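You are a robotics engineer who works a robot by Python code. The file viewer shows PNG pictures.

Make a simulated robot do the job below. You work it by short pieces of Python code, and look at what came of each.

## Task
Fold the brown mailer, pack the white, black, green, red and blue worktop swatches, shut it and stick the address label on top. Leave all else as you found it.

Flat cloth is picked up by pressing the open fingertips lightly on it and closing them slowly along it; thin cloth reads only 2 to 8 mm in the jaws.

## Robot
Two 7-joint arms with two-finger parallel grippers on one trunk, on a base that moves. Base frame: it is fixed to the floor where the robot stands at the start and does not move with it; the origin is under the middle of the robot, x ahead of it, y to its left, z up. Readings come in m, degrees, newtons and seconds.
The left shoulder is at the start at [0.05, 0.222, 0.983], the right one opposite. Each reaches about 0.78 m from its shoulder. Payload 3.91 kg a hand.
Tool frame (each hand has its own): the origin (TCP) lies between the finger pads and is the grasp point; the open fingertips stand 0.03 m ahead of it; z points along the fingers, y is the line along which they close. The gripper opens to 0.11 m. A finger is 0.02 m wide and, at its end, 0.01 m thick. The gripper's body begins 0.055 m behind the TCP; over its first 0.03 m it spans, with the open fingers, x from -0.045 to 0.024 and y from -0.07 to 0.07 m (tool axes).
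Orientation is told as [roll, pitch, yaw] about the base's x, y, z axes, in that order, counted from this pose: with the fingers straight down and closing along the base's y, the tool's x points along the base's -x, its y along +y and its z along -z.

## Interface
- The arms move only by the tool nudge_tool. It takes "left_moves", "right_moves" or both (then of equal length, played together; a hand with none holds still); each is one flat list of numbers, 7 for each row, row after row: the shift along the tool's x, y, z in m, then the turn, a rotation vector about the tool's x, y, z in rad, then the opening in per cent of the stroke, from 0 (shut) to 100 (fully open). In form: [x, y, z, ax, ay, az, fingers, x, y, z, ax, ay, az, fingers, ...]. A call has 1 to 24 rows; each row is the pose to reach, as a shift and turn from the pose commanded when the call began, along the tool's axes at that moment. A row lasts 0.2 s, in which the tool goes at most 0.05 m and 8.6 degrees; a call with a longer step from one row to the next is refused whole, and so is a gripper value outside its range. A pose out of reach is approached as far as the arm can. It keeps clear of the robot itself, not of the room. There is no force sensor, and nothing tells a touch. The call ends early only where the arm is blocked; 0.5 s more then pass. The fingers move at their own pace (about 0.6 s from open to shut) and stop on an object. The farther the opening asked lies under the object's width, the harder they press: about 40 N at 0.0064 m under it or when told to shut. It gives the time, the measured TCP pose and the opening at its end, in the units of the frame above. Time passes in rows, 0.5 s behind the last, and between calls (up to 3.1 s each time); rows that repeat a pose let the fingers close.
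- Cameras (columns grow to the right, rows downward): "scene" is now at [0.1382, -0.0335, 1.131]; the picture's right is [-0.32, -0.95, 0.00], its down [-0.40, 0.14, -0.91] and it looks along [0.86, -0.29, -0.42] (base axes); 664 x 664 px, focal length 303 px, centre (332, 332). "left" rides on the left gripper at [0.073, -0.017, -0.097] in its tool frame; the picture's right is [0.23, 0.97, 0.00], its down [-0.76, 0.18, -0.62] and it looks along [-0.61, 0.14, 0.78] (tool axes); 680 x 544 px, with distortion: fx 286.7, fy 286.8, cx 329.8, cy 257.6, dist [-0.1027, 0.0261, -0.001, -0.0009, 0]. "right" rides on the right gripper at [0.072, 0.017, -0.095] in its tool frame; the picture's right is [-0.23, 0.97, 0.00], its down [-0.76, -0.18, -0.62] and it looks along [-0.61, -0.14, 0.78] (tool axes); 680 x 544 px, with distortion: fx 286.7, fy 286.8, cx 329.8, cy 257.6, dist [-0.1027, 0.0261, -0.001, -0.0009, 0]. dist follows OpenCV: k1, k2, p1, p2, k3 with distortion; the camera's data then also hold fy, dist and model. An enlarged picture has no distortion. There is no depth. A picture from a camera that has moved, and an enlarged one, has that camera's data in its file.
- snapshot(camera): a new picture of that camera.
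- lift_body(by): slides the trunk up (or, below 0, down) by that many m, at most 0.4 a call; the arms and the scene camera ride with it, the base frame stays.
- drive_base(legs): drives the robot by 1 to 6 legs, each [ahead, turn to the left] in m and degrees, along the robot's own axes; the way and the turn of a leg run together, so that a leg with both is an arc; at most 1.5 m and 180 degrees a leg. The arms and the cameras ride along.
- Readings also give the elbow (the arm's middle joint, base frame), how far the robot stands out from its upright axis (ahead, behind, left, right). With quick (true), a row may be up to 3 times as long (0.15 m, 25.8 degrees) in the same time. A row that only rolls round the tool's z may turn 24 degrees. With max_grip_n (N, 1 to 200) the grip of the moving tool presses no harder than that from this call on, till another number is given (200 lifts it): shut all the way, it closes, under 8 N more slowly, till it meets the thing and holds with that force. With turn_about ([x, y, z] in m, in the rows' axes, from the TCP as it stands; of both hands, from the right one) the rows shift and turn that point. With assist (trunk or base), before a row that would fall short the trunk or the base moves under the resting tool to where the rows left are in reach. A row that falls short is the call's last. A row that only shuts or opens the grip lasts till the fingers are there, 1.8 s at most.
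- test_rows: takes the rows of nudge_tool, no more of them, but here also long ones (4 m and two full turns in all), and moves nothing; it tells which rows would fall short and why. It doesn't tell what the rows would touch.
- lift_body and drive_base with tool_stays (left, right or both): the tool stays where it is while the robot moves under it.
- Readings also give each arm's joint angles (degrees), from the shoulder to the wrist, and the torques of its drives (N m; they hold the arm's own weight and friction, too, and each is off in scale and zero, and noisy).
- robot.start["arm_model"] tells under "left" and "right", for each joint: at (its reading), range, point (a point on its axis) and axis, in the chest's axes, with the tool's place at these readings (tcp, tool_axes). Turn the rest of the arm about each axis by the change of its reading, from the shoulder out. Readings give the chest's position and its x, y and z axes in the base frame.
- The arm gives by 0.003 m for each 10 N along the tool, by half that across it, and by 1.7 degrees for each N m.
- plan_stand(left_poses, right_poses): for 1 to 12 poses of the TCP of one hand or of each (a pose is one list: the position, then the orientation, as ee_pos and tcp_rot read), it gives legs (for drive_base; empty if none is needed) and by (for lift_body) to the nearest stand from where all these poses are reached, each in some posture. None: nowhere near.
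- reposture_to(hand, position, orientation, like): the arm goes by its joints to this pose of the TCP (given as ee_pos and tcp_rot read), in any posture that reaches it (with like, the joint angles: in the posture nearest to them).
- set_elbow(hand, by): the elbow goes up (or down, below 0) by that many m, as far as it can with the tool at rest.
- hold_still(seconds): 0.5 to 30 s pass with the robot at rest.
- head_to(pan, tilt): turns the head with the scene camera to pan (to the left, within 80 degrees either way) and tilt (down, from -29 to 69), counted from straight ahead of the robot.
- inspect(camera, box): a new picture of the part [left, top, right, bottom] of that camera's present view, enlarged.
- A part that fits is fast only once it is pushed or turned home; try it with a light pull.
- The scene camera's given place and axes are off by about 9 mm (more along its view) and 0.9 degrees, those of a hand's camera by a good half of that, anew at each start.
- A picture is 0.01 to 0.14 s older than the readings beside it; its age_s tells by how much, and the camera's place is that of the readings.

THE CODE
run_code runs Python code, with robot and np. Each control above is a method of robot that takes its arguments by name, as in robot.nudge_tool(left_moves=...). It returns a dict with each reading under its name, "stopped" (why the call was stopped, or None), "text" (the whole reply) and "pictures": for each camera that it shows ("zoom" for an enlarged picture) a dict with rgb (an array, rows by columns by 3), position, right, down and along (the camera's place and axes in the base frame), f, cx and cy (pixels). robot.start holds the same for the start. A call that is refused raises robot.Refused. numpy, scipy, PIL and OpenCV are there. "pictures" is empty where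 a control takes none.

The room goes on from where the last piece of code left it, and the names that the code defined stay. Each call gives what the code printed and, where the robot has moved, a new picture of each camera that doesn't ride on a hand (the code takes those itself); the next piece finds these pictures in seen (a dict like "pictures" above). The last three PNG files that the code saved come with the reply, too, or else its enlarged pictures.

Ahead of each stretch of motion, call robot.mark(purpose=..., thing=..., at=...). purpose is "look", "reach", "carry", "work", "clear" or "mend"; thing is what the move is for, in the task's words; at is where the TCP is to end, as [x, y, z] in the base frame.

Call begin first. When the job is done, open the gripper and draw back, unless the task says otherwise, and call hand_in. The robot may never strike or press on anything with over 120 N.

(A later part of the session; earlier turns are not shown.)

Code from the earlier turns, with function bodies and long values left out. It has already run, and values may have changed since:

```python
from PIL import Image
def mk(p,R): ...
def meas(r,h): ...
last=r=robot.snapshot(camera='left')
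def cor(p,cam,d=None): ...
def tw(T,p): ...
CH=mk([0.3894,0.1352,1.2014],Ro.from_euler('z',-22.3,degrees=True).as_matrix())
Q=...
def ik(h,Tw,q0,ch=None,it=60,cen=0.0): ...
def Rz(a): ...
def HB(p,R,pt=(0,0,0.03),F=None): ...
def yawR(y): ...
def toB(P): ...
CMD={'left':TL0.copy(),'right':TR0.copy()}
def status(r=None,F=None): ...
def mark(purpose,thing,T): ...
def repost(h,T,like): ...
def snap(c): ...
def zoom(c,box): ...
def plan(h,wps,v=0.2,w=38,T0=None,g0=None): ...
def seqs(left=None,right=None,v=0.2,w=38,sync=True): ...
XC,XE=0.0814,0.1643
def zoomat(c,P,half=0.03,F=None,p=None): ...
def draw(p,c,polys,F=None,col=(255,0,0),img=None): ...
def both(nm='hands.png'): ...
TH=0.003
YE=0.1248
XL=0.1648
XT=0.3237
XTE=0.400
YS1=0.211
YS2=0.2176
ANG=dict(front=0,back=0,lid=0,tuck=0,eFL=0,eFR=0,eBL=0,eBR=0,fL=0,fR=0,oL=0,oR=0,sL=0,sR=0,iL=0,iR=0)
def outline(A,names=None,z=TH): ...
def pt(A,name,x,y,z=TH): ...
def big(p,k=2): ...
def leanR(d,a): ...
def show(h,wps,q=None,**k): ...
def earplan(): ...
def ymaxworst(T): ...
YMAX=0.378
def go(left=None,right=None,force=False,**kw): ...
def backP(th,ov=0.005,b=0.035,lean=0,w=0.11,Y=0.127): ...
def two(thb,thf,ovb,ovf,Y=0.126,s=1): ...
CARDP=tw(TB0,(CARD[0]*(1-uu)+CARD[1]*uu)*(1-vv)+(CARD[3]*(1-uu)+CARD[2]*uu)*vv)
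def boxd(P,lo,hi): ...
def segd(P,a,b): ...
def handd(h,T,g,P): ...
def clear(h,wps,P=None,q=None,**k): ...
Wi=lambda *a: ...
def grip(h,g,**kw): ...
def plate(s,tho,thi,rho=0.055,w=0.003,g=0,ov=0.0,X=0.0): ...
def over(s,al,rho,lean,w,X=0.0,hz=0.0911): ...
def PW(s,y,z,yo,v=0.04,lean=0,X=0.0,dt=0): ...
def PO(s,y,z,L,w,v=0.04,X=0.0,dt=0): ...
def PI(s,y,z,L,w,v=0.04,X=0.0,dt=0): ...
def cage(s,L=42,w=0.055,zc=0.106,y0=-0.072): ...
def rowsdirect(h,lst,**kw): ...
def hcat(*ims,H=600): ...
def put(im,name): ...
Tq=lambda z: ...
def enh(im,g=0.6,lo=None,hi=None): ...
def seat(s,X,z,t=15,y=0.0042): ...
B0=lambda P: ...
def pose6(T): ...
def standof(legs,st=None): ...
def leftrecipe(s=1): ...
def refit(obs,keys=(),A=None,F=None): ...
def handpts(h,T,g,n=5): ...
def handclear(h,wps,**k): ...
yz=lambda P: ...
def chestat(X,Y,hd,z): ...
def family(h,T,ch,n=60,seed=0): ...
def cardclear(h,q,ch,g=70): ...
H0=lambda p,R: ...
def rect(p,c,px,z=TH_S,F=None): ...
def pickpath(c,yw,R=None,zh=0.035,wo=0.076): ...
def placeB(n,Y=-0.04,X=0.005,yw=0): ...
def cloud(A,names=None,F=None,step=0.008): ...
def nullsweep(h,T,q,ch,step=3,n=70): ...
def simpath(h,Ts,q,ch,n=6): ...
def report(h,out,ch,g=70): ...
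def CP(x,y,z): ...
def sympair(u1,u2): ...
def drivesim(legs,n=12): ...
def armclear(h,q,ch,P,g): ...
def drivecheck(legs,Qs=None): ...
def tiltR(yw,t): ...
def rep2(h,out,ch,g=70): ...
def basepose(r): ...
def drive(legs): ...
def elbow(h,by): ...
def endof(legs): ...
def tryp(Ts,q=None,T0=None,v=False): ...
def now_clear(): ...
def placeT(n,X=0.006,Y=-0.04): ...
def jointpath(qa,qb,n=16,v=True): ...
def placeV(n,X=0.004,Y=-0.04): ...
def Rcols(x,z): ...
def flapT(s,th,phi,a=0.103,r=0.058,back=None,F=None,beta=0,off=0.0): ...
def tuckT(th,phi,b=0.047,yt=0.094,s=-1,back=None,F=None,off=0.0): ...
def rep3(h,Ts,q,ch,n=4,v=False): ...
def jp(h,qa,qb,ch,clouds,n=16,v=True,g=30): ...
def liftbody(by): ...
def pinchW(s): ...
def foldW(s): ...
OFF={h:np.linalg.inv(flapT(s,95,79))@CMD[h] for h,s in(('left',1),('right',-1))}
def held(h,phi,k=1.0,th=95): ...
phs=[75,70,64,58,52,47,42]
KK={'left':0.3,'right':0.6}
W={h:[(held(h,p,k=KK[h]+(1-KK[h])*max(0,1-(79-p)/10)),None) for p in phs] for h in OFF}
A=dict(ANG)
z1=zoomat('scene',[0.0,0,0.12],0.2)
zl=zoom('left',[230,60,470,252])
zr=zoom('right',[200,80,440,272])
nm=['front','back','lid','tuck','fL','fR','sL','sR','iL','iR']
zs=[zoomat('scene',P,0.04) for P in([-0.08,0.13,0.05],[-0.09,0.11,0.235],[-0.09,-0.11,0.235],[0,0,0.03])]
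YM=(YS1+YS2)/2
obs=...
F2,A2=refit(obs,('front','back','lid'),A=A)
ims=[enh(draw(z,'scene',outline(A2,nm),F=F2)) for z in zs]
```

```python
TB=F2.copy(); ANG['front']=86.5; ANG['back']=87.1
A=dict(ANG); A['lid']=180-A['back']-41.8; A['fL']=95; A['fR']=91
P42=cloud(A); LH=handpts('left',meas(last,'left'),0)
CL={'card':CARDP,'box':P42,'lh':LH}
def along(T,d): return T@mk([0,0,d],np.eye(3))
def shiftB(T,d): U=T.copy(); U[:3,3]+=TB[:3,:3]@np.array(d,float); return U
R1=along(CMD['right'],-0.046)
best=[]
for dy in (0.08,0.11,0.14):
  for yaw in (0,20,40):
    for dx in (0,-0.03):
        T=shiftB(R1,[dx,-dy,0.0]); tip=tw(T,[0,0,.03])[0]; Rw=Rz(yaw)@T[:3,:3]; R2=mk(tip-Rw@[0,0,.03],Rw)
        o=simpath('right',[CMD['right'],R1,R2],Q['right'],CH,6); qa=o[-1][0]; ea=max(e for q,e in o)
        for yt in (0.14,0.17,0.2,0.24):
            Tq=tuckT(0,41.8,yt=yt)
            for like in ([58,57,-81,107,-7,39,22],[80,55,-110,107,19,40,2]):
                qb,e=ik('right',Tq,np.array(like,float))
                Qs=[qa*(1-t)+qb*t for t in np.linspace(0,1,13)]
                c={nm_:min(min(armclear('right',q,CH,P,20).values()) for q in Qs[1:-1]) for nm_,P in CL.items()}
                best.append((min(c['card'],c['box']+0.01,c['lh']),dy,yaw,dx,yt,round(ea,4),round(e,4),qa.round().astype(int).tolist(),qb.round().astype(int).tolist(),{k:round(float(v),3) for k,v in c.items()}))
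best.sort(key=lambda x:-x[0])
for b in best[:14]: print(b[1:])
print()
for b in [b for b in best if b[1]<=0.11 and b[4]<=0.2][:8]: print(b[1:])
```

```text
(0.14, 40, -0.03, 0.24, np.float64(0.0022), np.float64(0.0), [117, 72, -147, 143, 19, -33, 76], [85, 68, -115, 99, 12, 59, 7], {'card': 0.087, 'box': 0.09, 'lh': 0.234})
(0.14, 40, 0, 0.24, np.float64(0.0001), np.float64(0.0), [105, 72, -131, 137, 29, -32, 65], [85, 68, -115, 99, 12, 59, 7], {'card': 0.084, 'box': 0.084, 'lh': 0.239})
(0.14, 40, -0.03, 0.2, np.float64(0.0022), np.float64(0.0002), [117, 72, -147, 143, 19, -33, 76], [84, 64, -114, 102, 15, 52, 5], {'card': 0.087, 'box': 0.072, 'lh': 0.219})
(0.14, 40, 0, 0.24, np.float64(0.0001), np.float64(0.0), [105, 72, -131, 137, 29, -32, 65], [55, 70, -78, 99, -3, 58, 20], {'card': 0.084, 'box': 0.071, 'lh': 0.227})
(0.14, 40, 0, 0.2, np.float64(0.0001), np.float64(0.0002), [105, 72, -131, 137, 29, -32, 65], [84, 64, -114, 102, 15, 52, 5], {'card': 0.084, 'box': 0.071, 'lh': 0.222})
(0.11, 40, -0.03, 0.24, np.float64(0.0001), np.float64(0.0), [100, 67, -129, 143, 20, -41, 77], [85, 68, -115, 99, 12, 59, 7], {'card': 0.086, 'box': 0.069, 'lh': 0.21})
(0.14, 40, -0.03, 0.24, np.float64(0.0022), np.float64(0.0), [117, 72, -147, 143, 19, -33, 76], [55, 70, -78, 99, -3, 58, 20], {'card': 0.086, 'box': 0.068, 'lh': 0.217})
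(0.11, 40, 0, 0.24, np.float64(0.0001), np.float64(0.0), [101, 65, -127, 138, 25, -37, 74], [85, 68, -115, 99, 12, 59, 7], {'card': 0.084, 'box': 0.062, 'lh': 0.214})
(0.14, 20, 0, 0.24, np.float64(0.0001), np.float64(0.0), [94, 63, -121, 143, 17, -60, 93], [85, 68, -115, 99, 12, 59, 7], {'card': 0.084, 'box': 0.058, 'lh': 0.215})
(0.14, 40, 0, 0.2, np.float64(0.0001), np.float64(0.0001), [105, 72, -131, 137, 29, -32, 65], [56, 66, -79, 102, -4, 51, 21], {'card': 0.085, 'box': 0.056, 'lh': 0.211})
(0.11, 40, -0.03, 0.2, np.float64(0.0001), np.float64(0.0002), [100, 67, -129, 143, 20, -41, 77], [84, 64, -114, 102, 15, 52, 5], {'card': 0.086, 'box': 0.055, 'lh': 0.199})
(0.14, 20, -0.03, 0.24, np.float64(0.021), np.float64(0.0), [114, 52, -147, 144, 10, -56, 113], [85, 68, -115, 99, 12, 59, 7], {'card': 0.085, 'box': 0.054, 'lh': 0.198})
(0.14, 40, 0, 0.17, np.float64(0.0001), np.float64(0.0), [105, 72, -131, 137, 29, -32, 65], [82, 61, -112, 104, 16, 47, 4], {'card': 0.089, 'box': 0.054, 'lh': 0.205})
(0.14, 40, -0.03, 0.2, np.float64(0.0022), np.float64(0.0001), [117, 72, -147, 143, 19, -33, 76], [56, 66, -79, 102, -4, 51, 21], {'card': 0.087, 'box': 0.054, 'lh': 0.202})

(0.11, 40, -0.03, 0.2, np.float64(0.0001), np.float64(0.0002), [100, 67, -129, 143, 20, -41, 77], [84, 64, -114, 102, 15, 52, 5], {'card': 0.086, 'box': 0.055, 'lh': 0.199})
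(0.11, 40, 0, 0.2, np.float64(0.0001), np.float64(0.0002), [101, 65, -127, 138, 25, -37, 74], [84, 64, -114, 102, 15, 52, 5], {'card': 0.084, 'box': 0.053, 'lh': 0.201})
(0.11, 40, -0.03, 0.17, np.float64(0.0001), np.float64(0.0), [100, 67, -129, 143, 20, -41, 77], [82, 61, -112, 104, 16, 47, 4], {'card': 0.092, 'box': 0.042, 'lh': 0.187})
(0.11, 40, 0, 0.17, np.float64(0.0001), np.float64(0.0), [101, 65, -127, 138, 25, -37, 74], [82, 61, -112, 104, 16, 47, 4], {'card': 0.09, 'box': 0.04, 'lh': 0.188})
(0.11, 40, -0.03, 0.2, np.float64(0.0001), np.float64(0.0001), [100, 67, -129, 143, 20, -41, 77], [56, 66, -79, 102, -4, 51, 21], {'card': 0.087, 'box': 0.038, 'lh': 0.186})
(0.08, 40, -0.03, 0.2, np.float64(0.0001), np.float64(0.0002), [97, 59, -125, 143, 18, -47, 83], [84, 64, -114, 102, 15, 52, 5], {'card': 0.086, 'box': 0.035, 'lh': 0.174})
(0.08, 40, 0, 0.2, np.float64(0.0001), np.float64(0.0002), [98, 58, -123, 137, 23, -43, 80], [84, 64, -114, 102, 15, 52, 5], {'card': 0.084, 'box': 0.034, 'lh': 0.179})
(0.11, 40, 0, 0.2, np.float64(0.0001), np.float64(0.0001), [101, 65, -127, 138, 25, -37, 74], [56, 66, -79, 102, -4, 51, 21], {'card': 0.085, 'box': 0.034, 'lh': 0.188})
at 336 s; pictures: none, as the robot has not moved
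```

```python
def yawed(T,yaw,d=(0,0,0)):
    T=shiftB(T,d); tip=tw(T,[0,0,.03])[0]; Rw=Rz(yaw)@T[:3,:3]; return mk(tip-Rw@[0,0,.03],Rw)
R15=yawed(R1,6,[-0.004,-0.035,0.003]); R2=yawed(R1,40,[0,-0.11,0])
qa=rep3('right',[CMD['right'],R1,R15,R2],Q['right'],CH)
PH=41.8
Tq=tuckT(0,PH,yt=0.2)
for like in ([84,64,-114,102,15,52,5],[70,64,-96,102,6,52,13],[56,66,-79,102,-4,51,21]):
    qb,e=ik('right',Tq,np.array(like,float)); print('like',qb.round())
    jp('right',qa,qb,CH,CL,v=False)
    rep3('right',[Tq,tuckT(0,PH)]+[tuckT(t,PH) for t in (20,40,60,80,100)]+[tuckT(100,p) for p in (35,29,23)]+[tuckT(100,23,yt=0.135),tuckT(100,23,yt=0.2)],qb,CH,v=(like[0]==84))
print('withdraw clearance'); clear('right',[(CMD['right'],12),(R1,12),(R15,12),(R2,12)],P=cloud(A,['lid','tuck','front','sR','oR']))
clear('right',[(R1,12),(R15,12),(R2,12)],P=cloud(A,['fR']))
```

```text
right err 0.0001 margin 4 [  91   47 -116  140   20  -68   99] end [ 101   65 -127  138   25  -37   74] glass -0.429 elbow z 0.34 card 0.152
like [  84.   64. -114.  102.   15.   52.    5.]
   {'card': 0.078, 'box': 0.054, 'lh': 0.199}
  right err 0.0001 margin 34 [  83   61 -113  104   17   48    4] end [  42   55  -77   85   -6   58 -111] glass -0.557 elbow z 0.22 card 0.040
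      [  80   50 -109  105   22   36   -1] [-0.21 -0.59  0.34]
      [  74   51 -104  105   17   35  -19] [-0.21 -0.59  0.32]
      [ 67  51 -99 104  12  35 -37] [-0.22 -0.59  0.3 ]
      [ 62  50 -94 101   7  36 -55] [-0.22 -0.59  0.28]
      [ 57  48 -89  98   1  38 -71] [-0.23 -0.58  0.27]
      [ 53  46 -84  93  -4  41 -88] [-0.23 -0.57  0.25]
      [ 49  45 -82  92  -6  41 -96] [-0.24 -0.57  0.24]
      [  46   44  -81   90   -7   42 -103] [-0.24 -0.57  0.23]
      [  44   43  -79   88   -9   44 -110] [-0.24 -0.56  0.22]
      [  43   48  -78   88   -8   49 -110] [-0.26 -0.58  0.23]
      [  42   55  -77   85   -6   58 -111] [-0.28 -0.61  0.25]
like [ 70.  66. -96. 102.   5.  51.  13.]
   {'card': 0.078, 'box': 0.046, 'lh': 0.193}
  right err 0.0001 margin 39 [ 63  52 -90 105   2  34  -7] end [  31   52  -60   85  -18   60 -103] glass -0.550 elbow z 0.19 card 0.040
like [ 56.  66. -79. 102.  -4.  51.  21.]
   {'card': 0.078, 'box': 0.033, 'lh': 0.185}
  right err 0.0001 margin 39 [ 52  51 -76 105 -13  35   5] end [ 22  48 -46  85 -30  63 -96] glass -0.536 elbow z 0.17 card 0.040
withdraw clearance
right {'fing': 0.033, 'body': 0.009, 'cam': 0.093, 'wrist': 0.031, 'fore': 0.078, 'upper': 0.233}
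right {'fing': 0.007, 'body': 0.082, 'cam': 0.144, 'wrist': 0.111, 'fore': 0.162, 'upper': 0.26}
at 336 s; pictures: none, as the robot has not moved
```

```python
mark('clear','side flap of the brown mailer',R2)
r=go(right=[(CMD['right'],12,0.1,0.4),(R1,13,0.1),(R15,18,0.14),(R2,30,0.2)],w=40)
Tq=tuckT(0,PH,yt=0.2)
qb,e=ik('right',Tq,np.array([84,64,-114,102,15,52,5.]))
jp('right',Q['right'],qb,CH,CL,v=True)
a2,b2=both()
```

```text
t 339.1 stopped None chest z 1.2372
  left tip [-0.0309  0.1126  0.1148] err mm [-0.5 -0.1  1.3] deg [ 0.   0.2 -0.1] w 0.0019 q [  84   58 -113  131   17  -66   99] elbow [-0.29  0.37  0.36]
  right tip [-0.0674 -0.2204  0.1394] err mm [-1.2  0.7 -1.9] deg [0.1 0.2 0.2] w 0.0337 q [  98   66 -125  137   24  -37   73] elbow [-0.27 -0.58  0.4 ]
   {'card': 0.078, 'box': 0.056, 'lh': 0.2}
     tip [-0.068 -0.221  0.14 ] dir [ 0.56  0.49 -0.67] wrist [-0.19 -0.33  0.29]
     tip [-0.057 -0.203  0.146] dir [ 0.53  0.6  -0.6 ] wrist [-0.17 -0.34  0.28]
     tip [-0.05  -0.189  0.154] dir [ 0.48  0.7  -0.53] wrist [-0.16 -0.34  0.27]
     tip [-0.046 -0.18   0.165] dir [ 0.42  0.79 -0.44] wrist [-0.14 -0.35  0.26]
     tip [-0.044 -0.174  0.176] dir [ 0.35  0.87 -0.35] wrist [-0.12 -0.36  0.25]
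     tip [-0.046 -0.174  0.188] dir [ 0.28  0.93 -0.26] wrist [-0.11 -0.38  0.25]
     tip [-0.051 -0.178  0.2  ] dir [ 0.19  0.97 -0.17] wrist [-0.09 -0.39  0.24]
     tip [-0.058 -0.187  0.211] dir [ 0.1   0.99 -0.08] wrist [-0.08 -0.4   0.23]
     tip [-0.068 -0.2    0.222] dir [0. 1. 0.] wrist [-0.07 -0.42  0.22]
at 339 s; pictures: scene, hands.png
```

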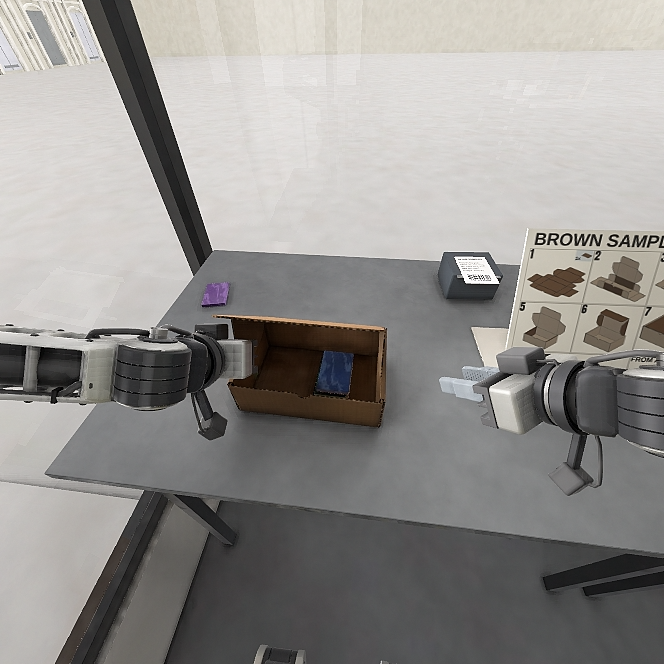

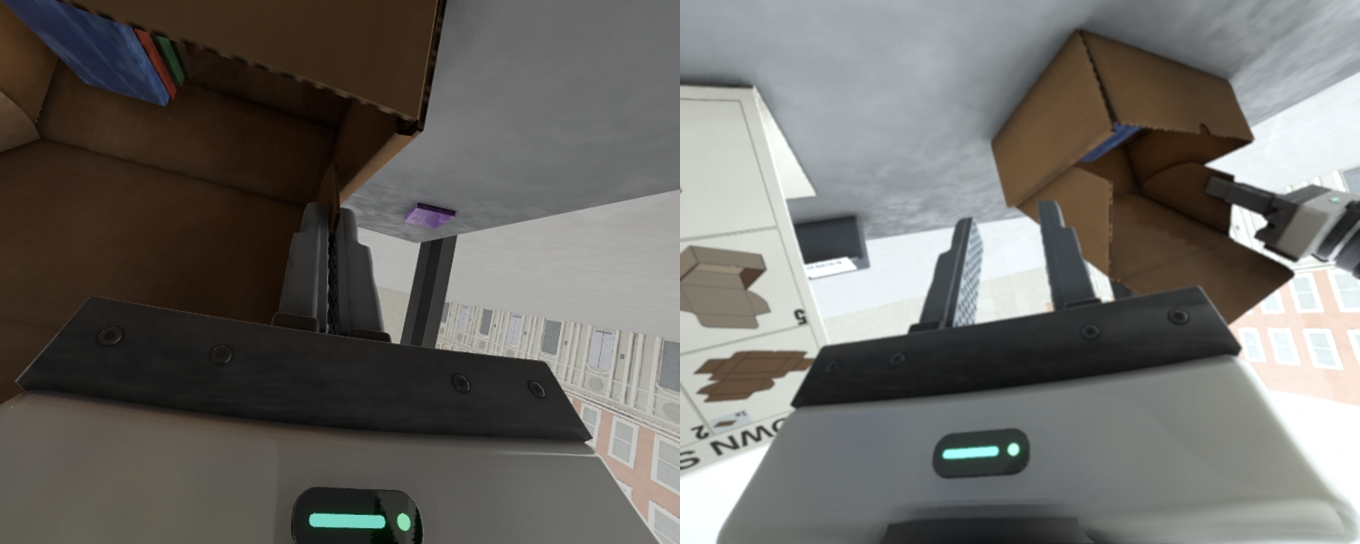

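```python
Tq=tuckT(0,PH,yt=0.175)
qb,e=ik('right',Tq,np.array([80,62,-110,104,15,48,5.]))
jp('right',Q['right'],qb,CH,CL,v=False)
mark('reach','tuck flap of the brown mailer',tuckT(0,PH))
r=repost('right',Tq,qb); print(r['stopped']); status()
b3=snap('right'); B3=big(b3)
Image.fromarray(enh(draw(B3,'right',outline(A,['front','back','lid','tuck','fR','sR','oR'])),0.8)).save('a.png')
zt=zoomat('right',pt(A,'tuck',XT+0.04,-0.112),0.035)
zs_=zoomat('scene',pt(A,'tuck',XT+0.04,-0.13),0.04)
Image.fromarray(hcat(enh(zt['rgb']),enh(draw(zt,'right',outline(A,['lid','tuck','fR']))),enh(draw(zs_,'scene',outline(A,['lid','tuck','fR']))),H=545)).save('b.png')
```

```text
{'card': 0.082, 'box': 0.044, 'lh': 0.19}
None
t 341.5 stopped None chest z 1.2333
  left tip [-0.031   0.1126  0.1148] err mm [-0.5 -0.2  1.3] deg [ 0.   0.4 -0.1] w 0.0019 q [  84   58 -112  131   18  -67   98] elbow [-0.29  0.37  0.36]
  right tip [-0.069  -0.1752  0.2211] err mm [-1.1 -0.2 -0.9] deg [ 0.1 -0.1 -0.2] w 0.0337 q [  81   62 -111  104   15   48    5] elbow [-0.25 -0.57  0.35]
at 341 s; pictures: scene, a.png, b.png
```

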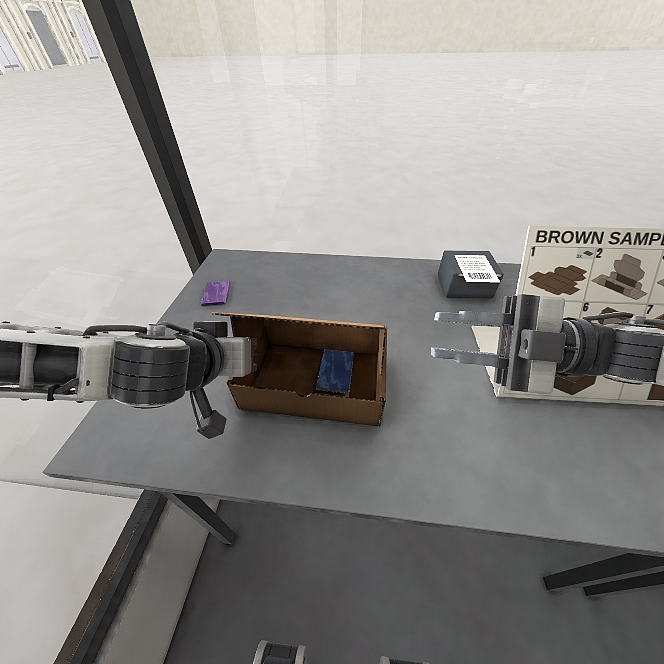

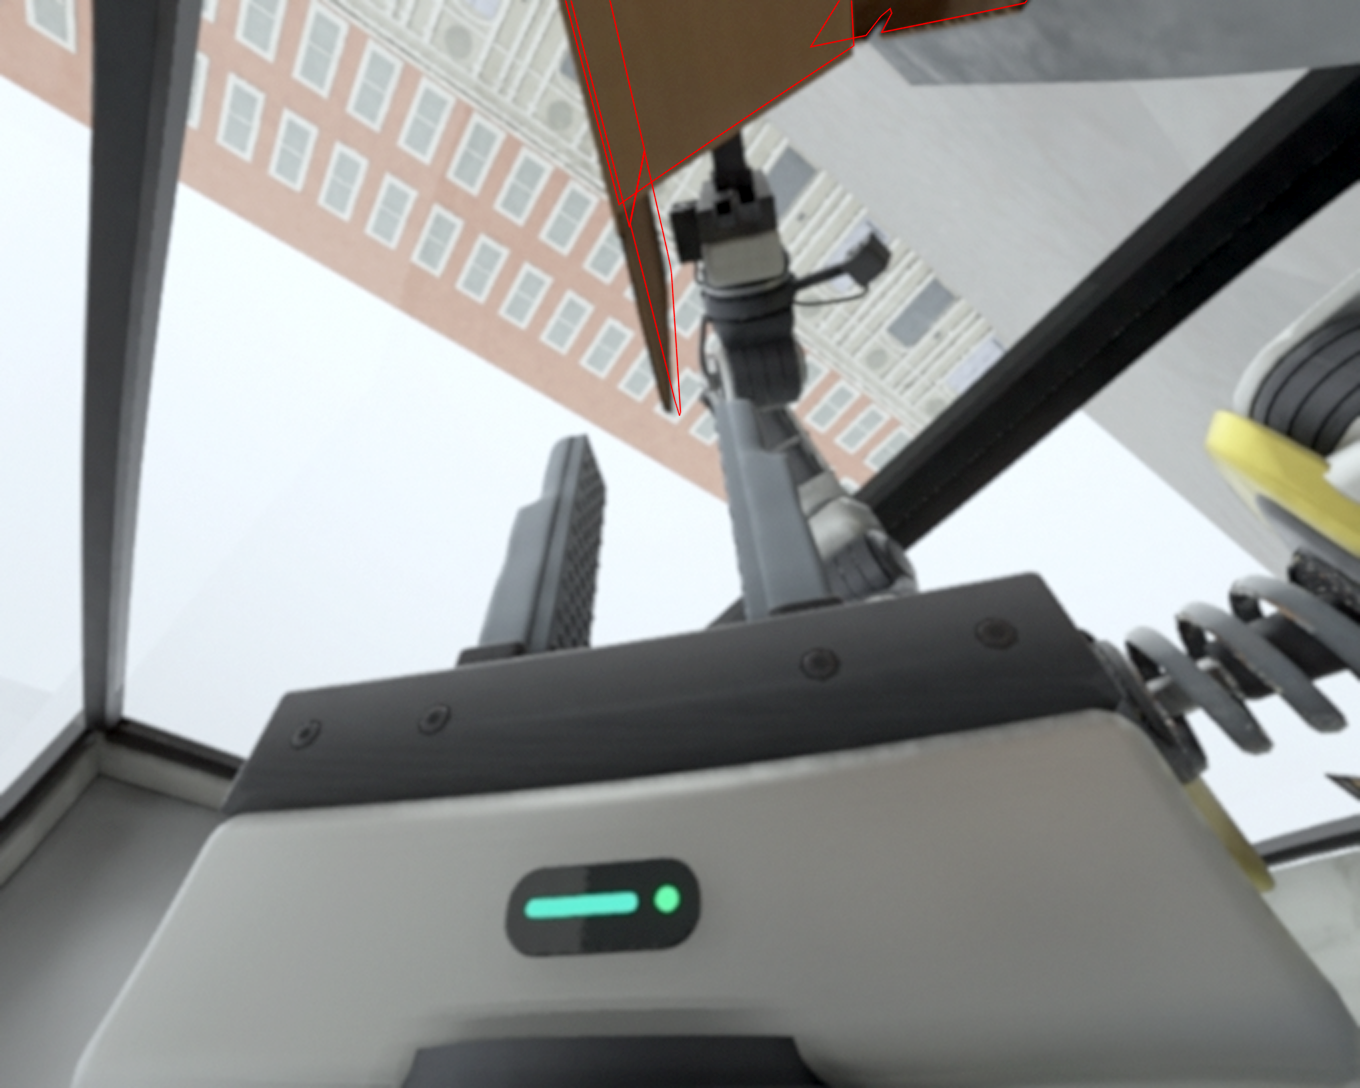

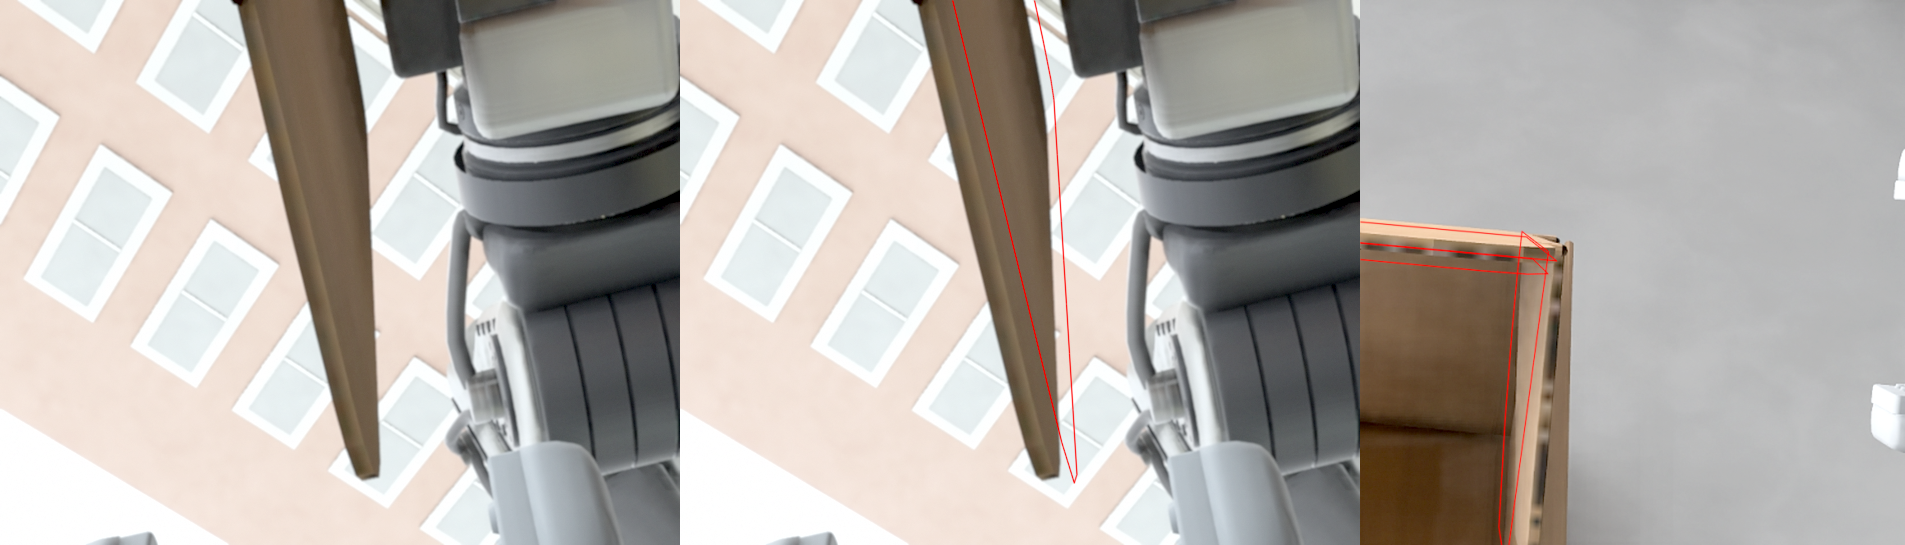

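```python
PH=42.4
T1=tuckT(0,PH)
mark('reach','tuck flap of the brown mailer',T1)
r=go(right=[(tuckT(0,PH,yt=0.13),22,0.15),(T1,14,0.1)],quiet=True)
grip('right',0); status()
A=dict(ANG); A['lid']=180-A['back']-PH; A['fL']=95; A['fR']=91
a3,b3=both()
def lidT(phi,a=0.135,y=0.0,h=0.0,R=None,F=None):
    "closed fingertips h above the outer face of the lid, a from its hinge"
    A=dict(ANG); A['lid']=180-A['back']-phi; p=pt(A,'lid',XL+a,y,-h)
    return HB(p,yawR(0) if R is None else R,F=F)
L1=along(CMD['left'],-0.044)
for dy,dz,dx in((0.09,0,0),(0.09,0.02,0.01),(0.095,0.03,0.02)):
    L2=shiftB(L1,[dx,dy,dz]); rep3('left',[CMD['left'],L1,L2],Q['left'],CH); print('   ymaxworst',round(ymaxworst(L2),3),YMAX)
```

```text
grip right 0.0018 None 343.2
t 343.2 stopped None chest z 1.2337
  left tip [-0.0311  0.1126  0.115 ] err mm [-0.6 -0.1  1.5] deg [0.1 0.4 0. ] w 0.0019 q [  84   58 -112  131   18  -67   98] elbow [-0.29  0.37  0.36]
  right tip [-0.067  -0.093   0.2224] err mm [-0.5  1.  -1.2] deg [0.1 0.1 0.1] w 0.0018 q [  79   50 -108  104   21   36    1] elbow [-0.21 -0.54  0.34]
  left err 0.0002 margin 4 [  87   62 -112  140   20  -72   98] end [  90   83 -114  137   23  -53   82] glass 0.368 elbow z 0.36 card 0.419
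   ymaxworst 0.369 0.378
  left err 0.0002 margin 4 [  87   62 -112  140   20  -72   98] end [  94   82 -112  136   29  -54   79] glass 0.368 elbow z 0.36 card 0.419
   ymaxworst 0.368 0.378
  left err 0.0002 margin 4 [  87   62 -112  140   20  -72   98] end [  96   82 -111  135   33  -54   76] glass 0.368 elbow z 0.36 card 0.419
   ymaxworst 0.368 0.378
at 343 s; pictures: scene, hands.png
```

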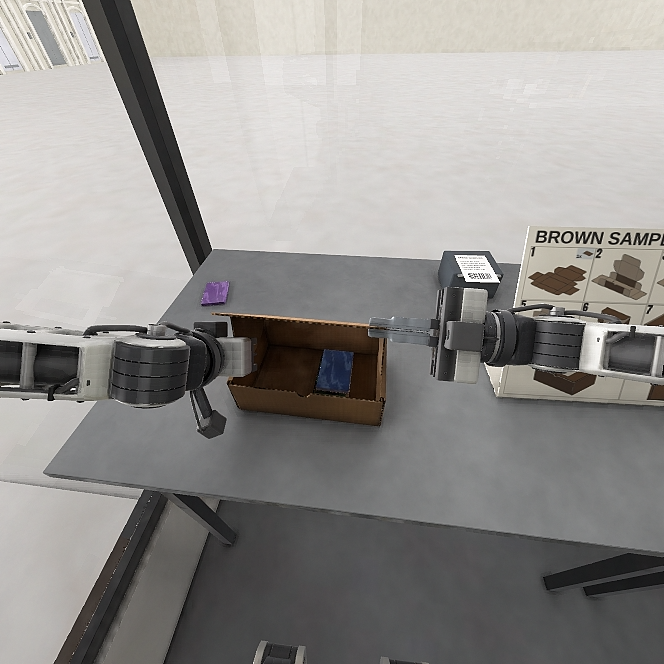

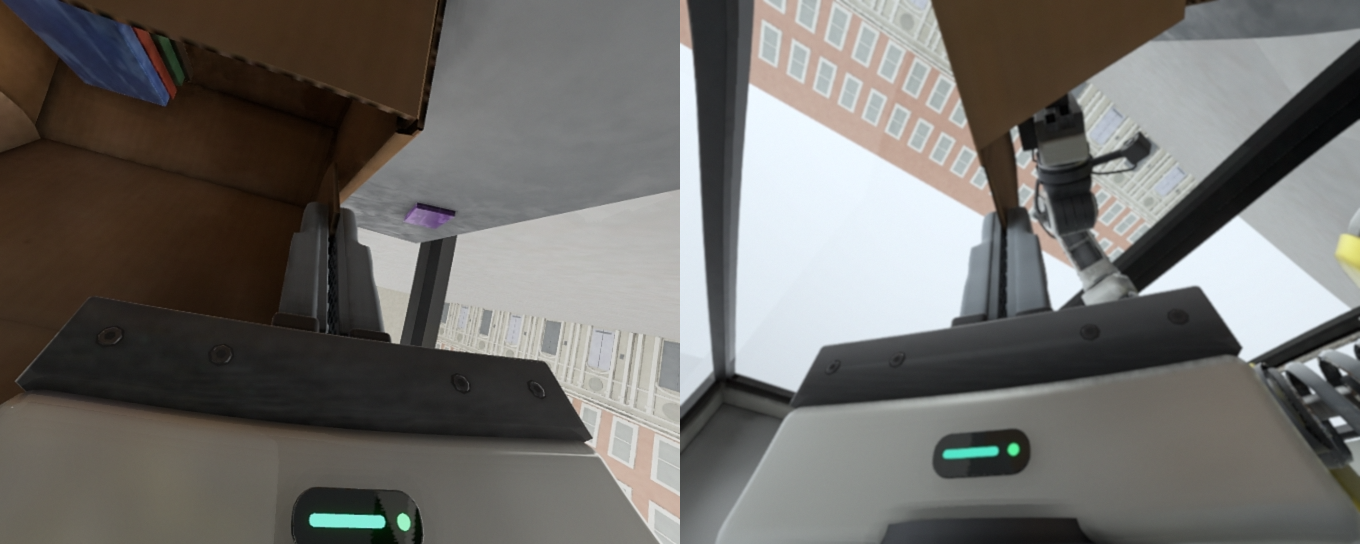

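```python
RP=leanR([0,-1],10)@yawR(0)
L2=shiftB(L1,[0.004,0.088,0.008])
L15=shiftB(L1,[-0.002,0.03,0.002])
L3=HB([-0.045,0.185,0.19],tiltR(0,24))
L4=HB([-0.03,0.12,0.215],leanR([0,-1],5)@tiltR(0,8))
L5=lidT(31,y=0.03,h=0.025,R=RP)
WL=[(CMD['left'],12,0.1,0.4),(L1,13,0.1),(L15,13,0.13),(L2,8,0.16),(L3,0,0.1,1.0),(L4,0,0.1,1.0),(L5,0,0.1,1.3)]
KL=plan('left',WL,0.2,40); print([round(k[0],2) for k in KL])
WR=[(CMD['right'],None,0.1,KL[4][0]-0.1)]+[(tuckT(t,PH),None) for t in (12,25,38,50,62,75,88,100)]+[(tuckT(100,p),None,0.06) for p in (38,34,31)]
KR=plan('right',WR,0.2,40); print([round(k[0],2) for k in KR])
rep3('left',[CMD['left']]+[w[0] for w in WL],Q['left'],CH,v=True)
print([round(ymaxworst(w[0]),3) for w in WL])
S,n=seqs(WL,WR,0.2,40,False)
tk=[k[0] for k in KR]; thv=[0,0,12,25,38,50,62,75,88,100,100,100,100]; phv=[PH]*10+[38,34,31]; tt=max(KL[-1][0],KR[-1][0])
for i in range(n):
    t=(i+1)/n*tt; A_=dict(A); A_['tuck']=np.interp(t,tk,thv); A_['lid']=180-ANG['back']-np.interp(t,tk,phv)
    d=handd('left',S['left'][i][0],S['left'][i][1],cloud(A_,['lid','tuck','front','sL','oL']))
    dr=handd('right',S['right'][i][0],0,cloud(A_,['lid','front','sR','oR','fR']))
    if i%2==0 or i==n-1: print(round(t,1),round(A_['tuck']),{k:round(float(v),3) for k,v in d.items()},'| R',{k:round(float(v),3) for k,v in dr.items()})
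```

```text
[0, 0.4, np.float64(0.84), np.float64(1.07), np.float64(1.44), np.float64(2.44), np.float64(3.44), np.float64(4.74)]
[0, np.float64(1.34), np.float64(1.64), np.float64(1.96), np.float64(2.29), np.float64(2.59), np.float64(2.89), np.float64(3.21), np.float64(3.54), np.float64(3.84), np.float64(4.04), np.float64(4.22), np.float64(4.36)]
  left err 0.0002 margin 4 [  88   68 -113  140   20  -67   94] end [ 100   36 -101   93  104  -76   52] glass 0.368 elbow z 0.36 card 0.337
      [  84   58 -112  131   17  -67   99] [-0.3   0.31  0.36]
      [  87   62 -112  140   20  -72   98] [-0.31  0.33  0.37]
      [  88   70 -113  140   20  -66   93] [-0.35  0.34  0.37]
      [  92   82 -113  137   25  -54   81] [-0.41  0.36  0.38]
      [ 106   68 -107  122   75  -70   54] [-0.34  0.34  0.41]
      [ 107   51 -102  105   97  -79   50] [-0.27  0.29  0.44]
      [ 100   36 -101   93  104  -76   52] [-0.21  0.24  0.42]
[np.float64(0.325), np.float64(0.336), np.float64(0.352), np.float64(0.368), np.float64(0.348), np.float64(0.3), np.float64(0.24)]
0.2 0 {'fing': 0.02, 'body': 0.009, 'cam': 0.079, 'wrist': 0.016} | R {'fing': 0.036, 'body': 0.066, 'cam': 0.091, 'wrist': 0.095}
0.6 0 {'fing': 0.033, 'body': 0.009, 'cam': 0.089, 'wrist': 0.027} | R {'fing': 0.036, 'body': 0.066, 'cam': 0.091, 'wrist': 0.095}
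1.0 0 {'fing': 0.044, 'body': 0.015, 'cam': 0.109, 'wrist': 0.05} | R {'fing': 0.036, 'body': 0.066, 'cam': 0.091, 'wrist': 0.095}
1.4 2 {'fing': 0.066, 'body': 0.022, 'cam': 0.122, 'wrist': 0.075} | R {'fing': 0.036, 'body': 0.066, 'cam': 0.09, 'wrist': 0.095}
1.8 18 {'fing': 0.064, 'body': 0.018, 'cam': 0.1, 'wrist': 0.073} | R {'fing': 0.036, 'body': 0.066, 'cam': 0.09, 'wrist': 0.095}
2.2 33 {'fing': 0.056, 'body': 0.039, 'cam': 0.093, 'wrist': 0.092} | R {'fing': 0.036, 'body': 0.064, 'cam': 0.09, 'wrist': 0.095}
2.6 49 {'fing': 0.044, 'body': 0.079, 'cam': 0.112, 'wrist': 0.12} | R {'fing': 0.03, 'body': 0.058, 'cam': 0.091, 'wrist': 0.095}
3.0 65 {'fing': 0.022, 'body': 0.098, 'cam': 0.137, 'wrist': 0.127} | R {'fing': 0.02, 'body': 0.053, 'cam': 0.092, 'wrist': 0.093}
3.4 81 {'fing': 0.021, 'body': 0.106, 'cam': 0.152, 'wrist': 0.131} | R {'fing': 0.009, 'body': 0.051, 'cam': 0.094, 'wrist': 0.091}
3.8 97 {'fing': 0.012, 'body': 0.096, 'cam': 0.144, 'wrist': 0.122} | R {'fing': 0.0, 'body': 0.051, 'cam': 0.095, 'wrist': 0.089}
4.1 100 {'fing': 0.017, 'body': 0.094, 'cam': 0.14, 'wrist': 0.125} | R {'fing': 0.0, 'body': 0.051, 'cam': 0.096, 'wrist': 0.086}
4.5 100 {'fing': 0.023, 'body': 0.089, 'cam': 0.137, 'wrist': 0.126} | R {'fing': 0.0, 'body': 0.051, 'cam': 0.096, 'wrist': 0.082}
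4.7 100 {'fing': 0.019, 'body': 0.082, 'cam': 0.131, 'wrist': 0.121} | R {'fing': 0.0, 'body': 0.051, 'cam': 0.096, 'wrist': 0.082}
at 343 s; pictures: none, as the robot has not moved
```

```python
L4=HB([-0.03,0.13,0.222],leanR([0,-1],5)@tiltR(0,8))
L5=lidT(31,y=0.03,h=0.028,R=RP)
WL=[(CMD['left'],12,0.1,0.4),(L1,13,0.1),(L15,13,0.13),(L2,8,0.16),(L3,0,0.1,1.0),(L4,0,0.1,1.05),(L5,0,0.1,1.25)]
WR=[(CMD['right'],None,0.1,1.35)]+[(tuckT(t,PH),None) for t in (12,25,38,50,62,75,88,99)]+[(tuckT(99,p),None,0.05) for p in (38,34,31)]
mark('work','tuck flap of the brown mailer',WR[-1][0])
r=go(left=WL,right=WR,v=0.2,w=40,sync=False)
A=dict(ANG); A['lid']=180-A['back']-31; A['fL']=A['fR']=91; A['tuck']=99
a4,b4=both()
z1=zoomat('scene',[-0.02,0,0.1],0.17)
Image.fromarray(np.hstack([z1['rgb'],draw(z1,'scene',outline(A,['front','back','lid','tuck','sL','sR']))])).save('ov.png')
```

```text
t 349.1 stopped None chest z 1.2351
  left tip [-0.0162  0.0279  0.1817] err mm [-1.2 -2.1  2.1] deg [ 0.1 -0.1 -0.1] w 0.0 q [  99   35 -101   93  103  -76   52] elbow [-0.2   0.28  0.42]
  right tip [-0.0699 -0.0946  0.1241] err mm [-1.7 -0.6  1. ] deg [ 0.  -0.4  0.3] w 0.0015 q [ 46  45 -80  91  -8  42 -99] elbow [-0.25 -0.52  0.23]
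at 349 s; pictures: scene, hands.png, ov.png
```

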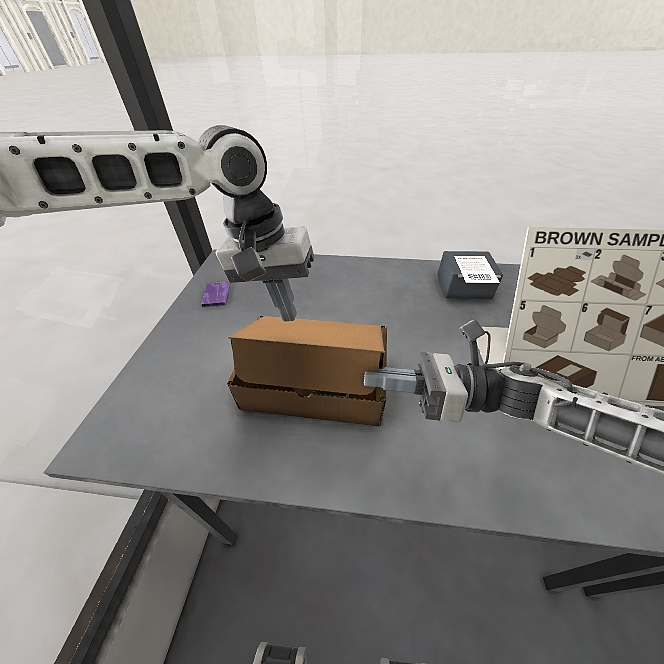

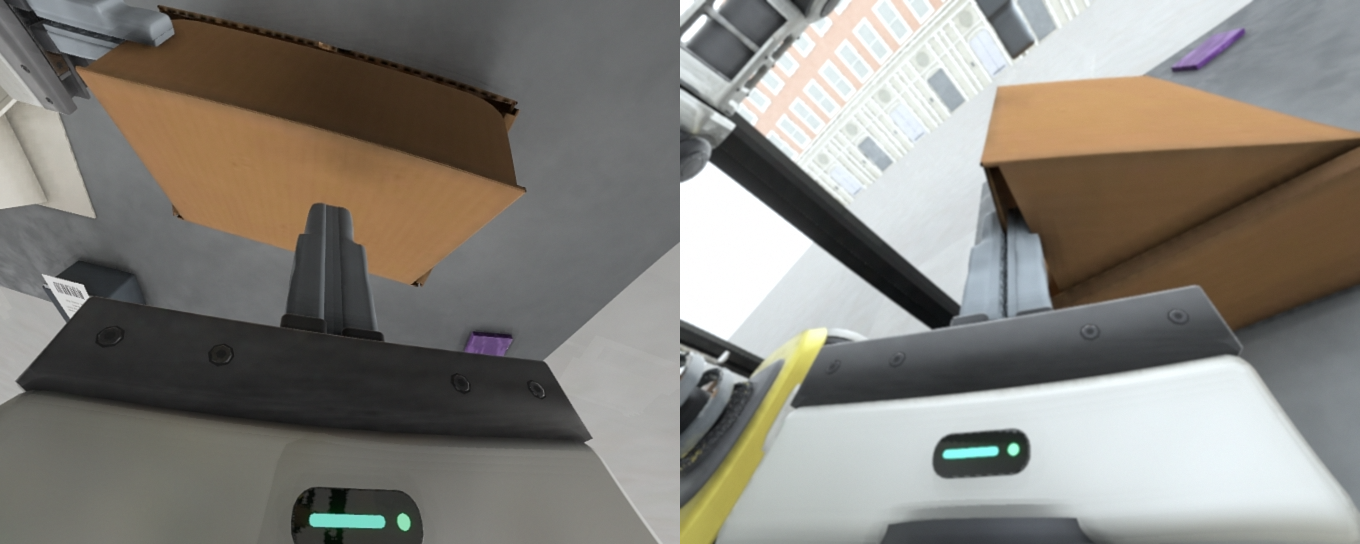

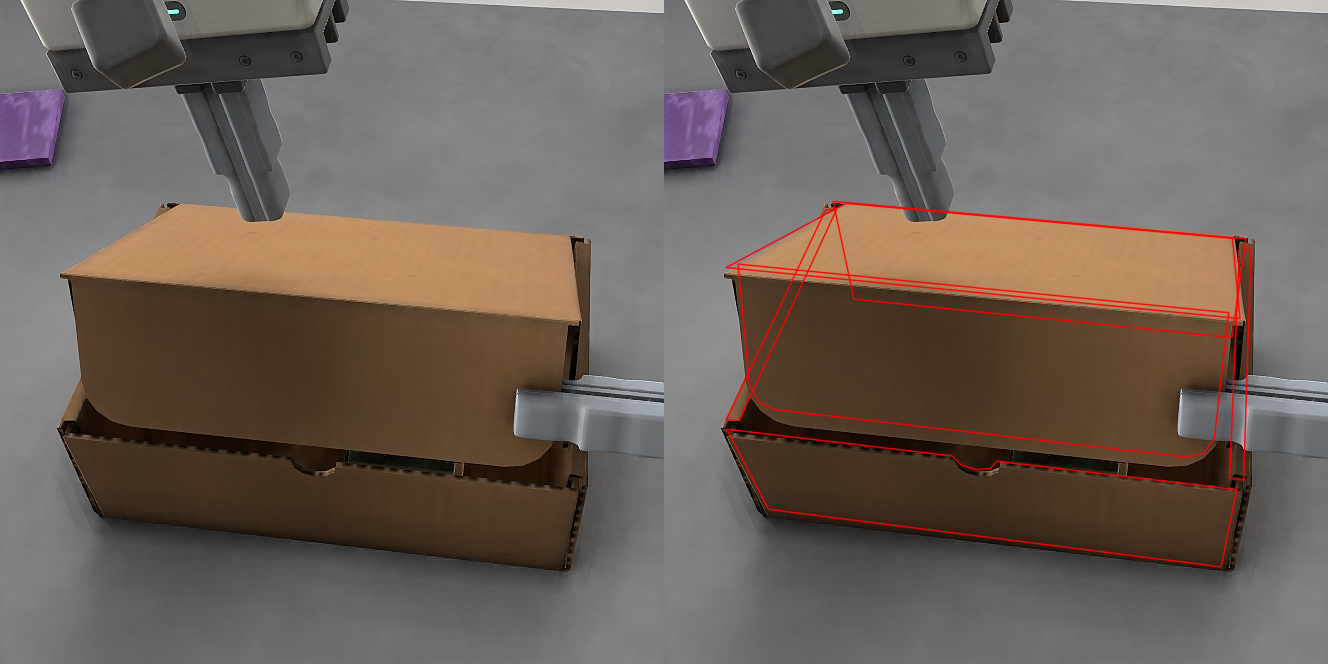

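```python
Pn=[[-0.08,0.10,0.09],[-0.08,-0.10,0.09]]
zL=[zoomat('left',P,0.03) for P in Pn]; zS=[zoomat('scene',P,0.03) for P in Pn]
Image.fromarray(np.vstack([np.hstack([enh(z['rgb'],0.55) for z in zL]),np.hstack([enh(draw(z,'left',outline(A,['front','tuck'],0)+outline(A,['front'])),0.55) for z in zL])])).save('a.png')
Image.fromarray(np.vstack([np.hstack([enh(z['rgb'],0.55) for z in zS]),np.hstack([enh(draw(z,'scene',outline(A,['front','tuck'],0)+outline(A,['front'])),0.55) for z in zS])])).save('b.png')
print(zL[0]['rgb'].shape,zL[1]['rgb'].shape,toB(cor(zL[0],'left')['position']).round(3),toB(cor(zS[0],'scene')['position']).round(3))
```

```text
(545, 680, 3) (545, 680, 3) [[-0.089  0.034  0.307]] [[-0.349 -0.092  0.495]]
at 349 s; pictures: a.png, b.png
```

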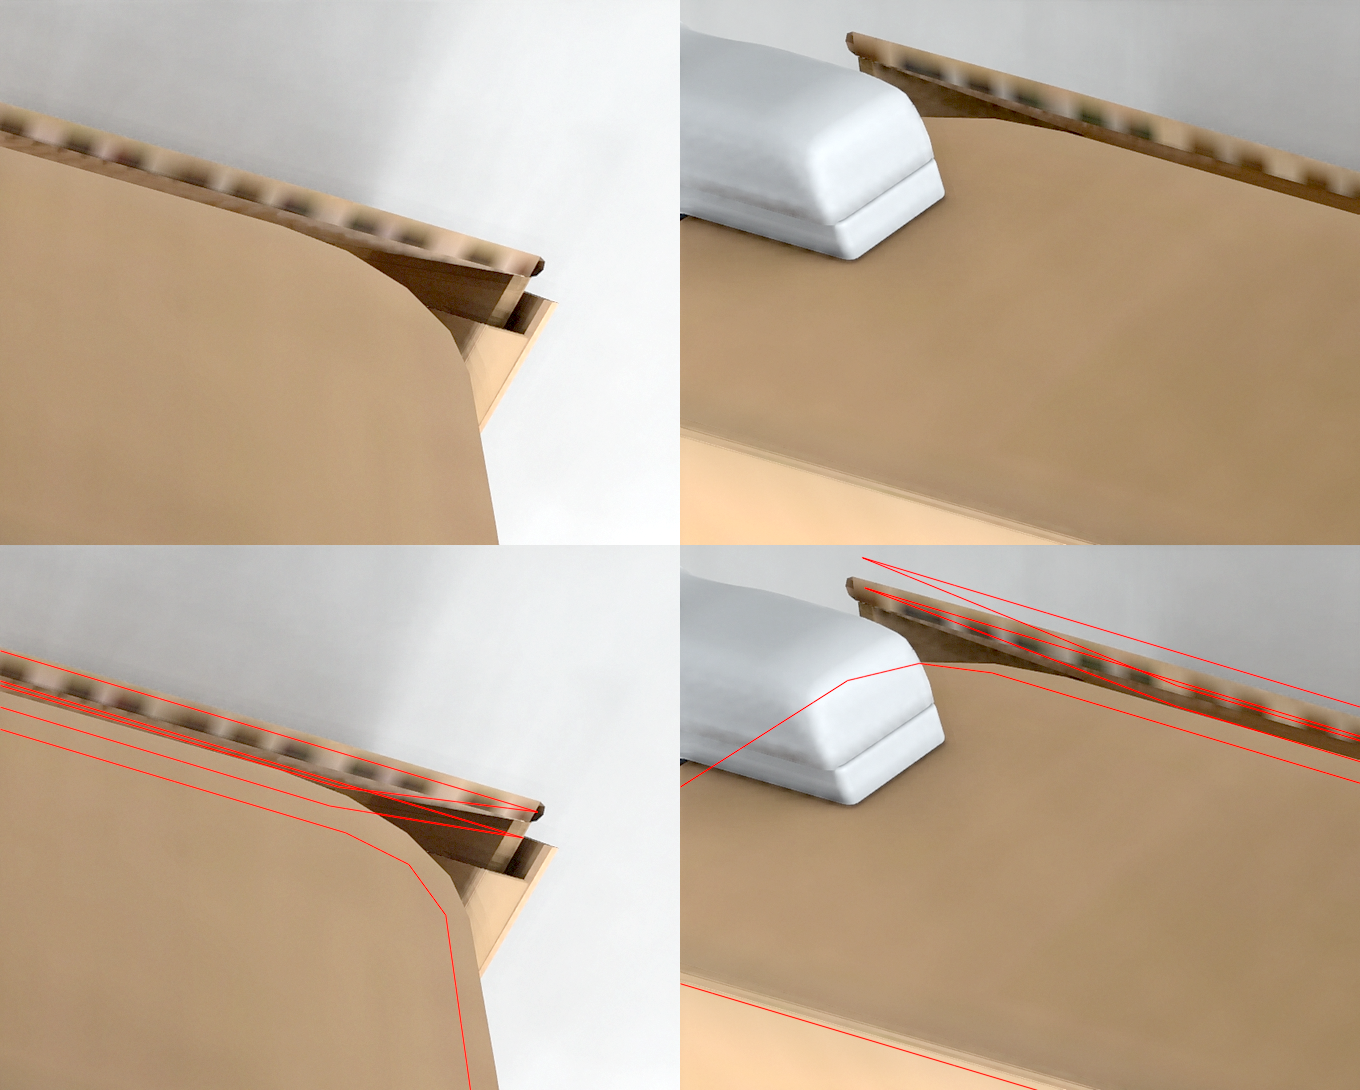

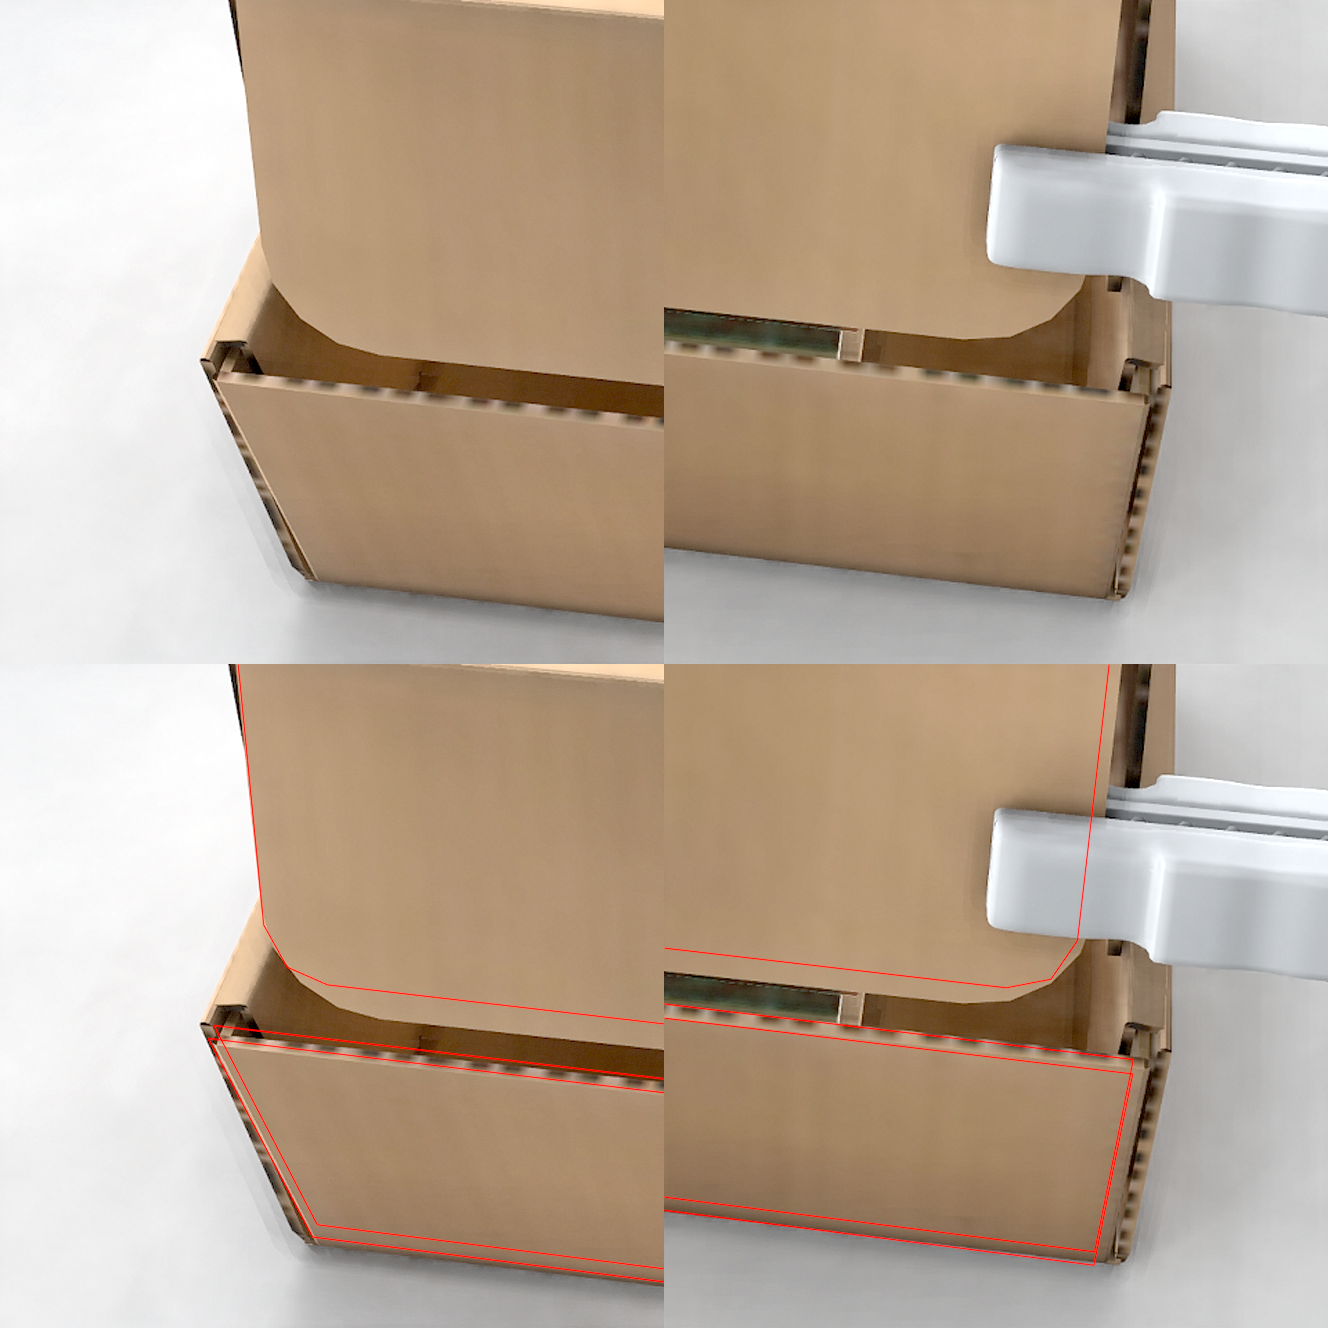

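```python
zc=[zoomat('scene',P,0.03) for P in ([-0.05,0.117,0.165],[-0.05,-0.117,0.165],[0.085,0.12,0.085],[0.085,-0.12,0.085])]
Image.fromarray(np.vstack([np.hstack([enh(z['rgb'],0.7) for z in zc[:2]]),np.hstack([enh(z['rgb'],0.7) for z in zc[2:]])])).save('a.png')
zd=[zoomat('left',P,0.02) for P in ([-0.05,0.117,0.165],[-0.05,-0.117,0.165],[0.085,0.12,0.085],[0.085,-0.12,0.085])]
Image.fromarray(np.vstack([np.hstack([enh(z['rgb'],0.7) for z in zd[:2]]),np.hstack([enh(z['rgb'],0.7) for z in zd[2:]])])).save('b.png')
zr=zoom('right',[270,140,420,260]); Image.fromarray(enh(zr['rgb'],0.6)).save('c.png')
```

```text
at 349 s; pictures: a.png, b.png, c.png
```

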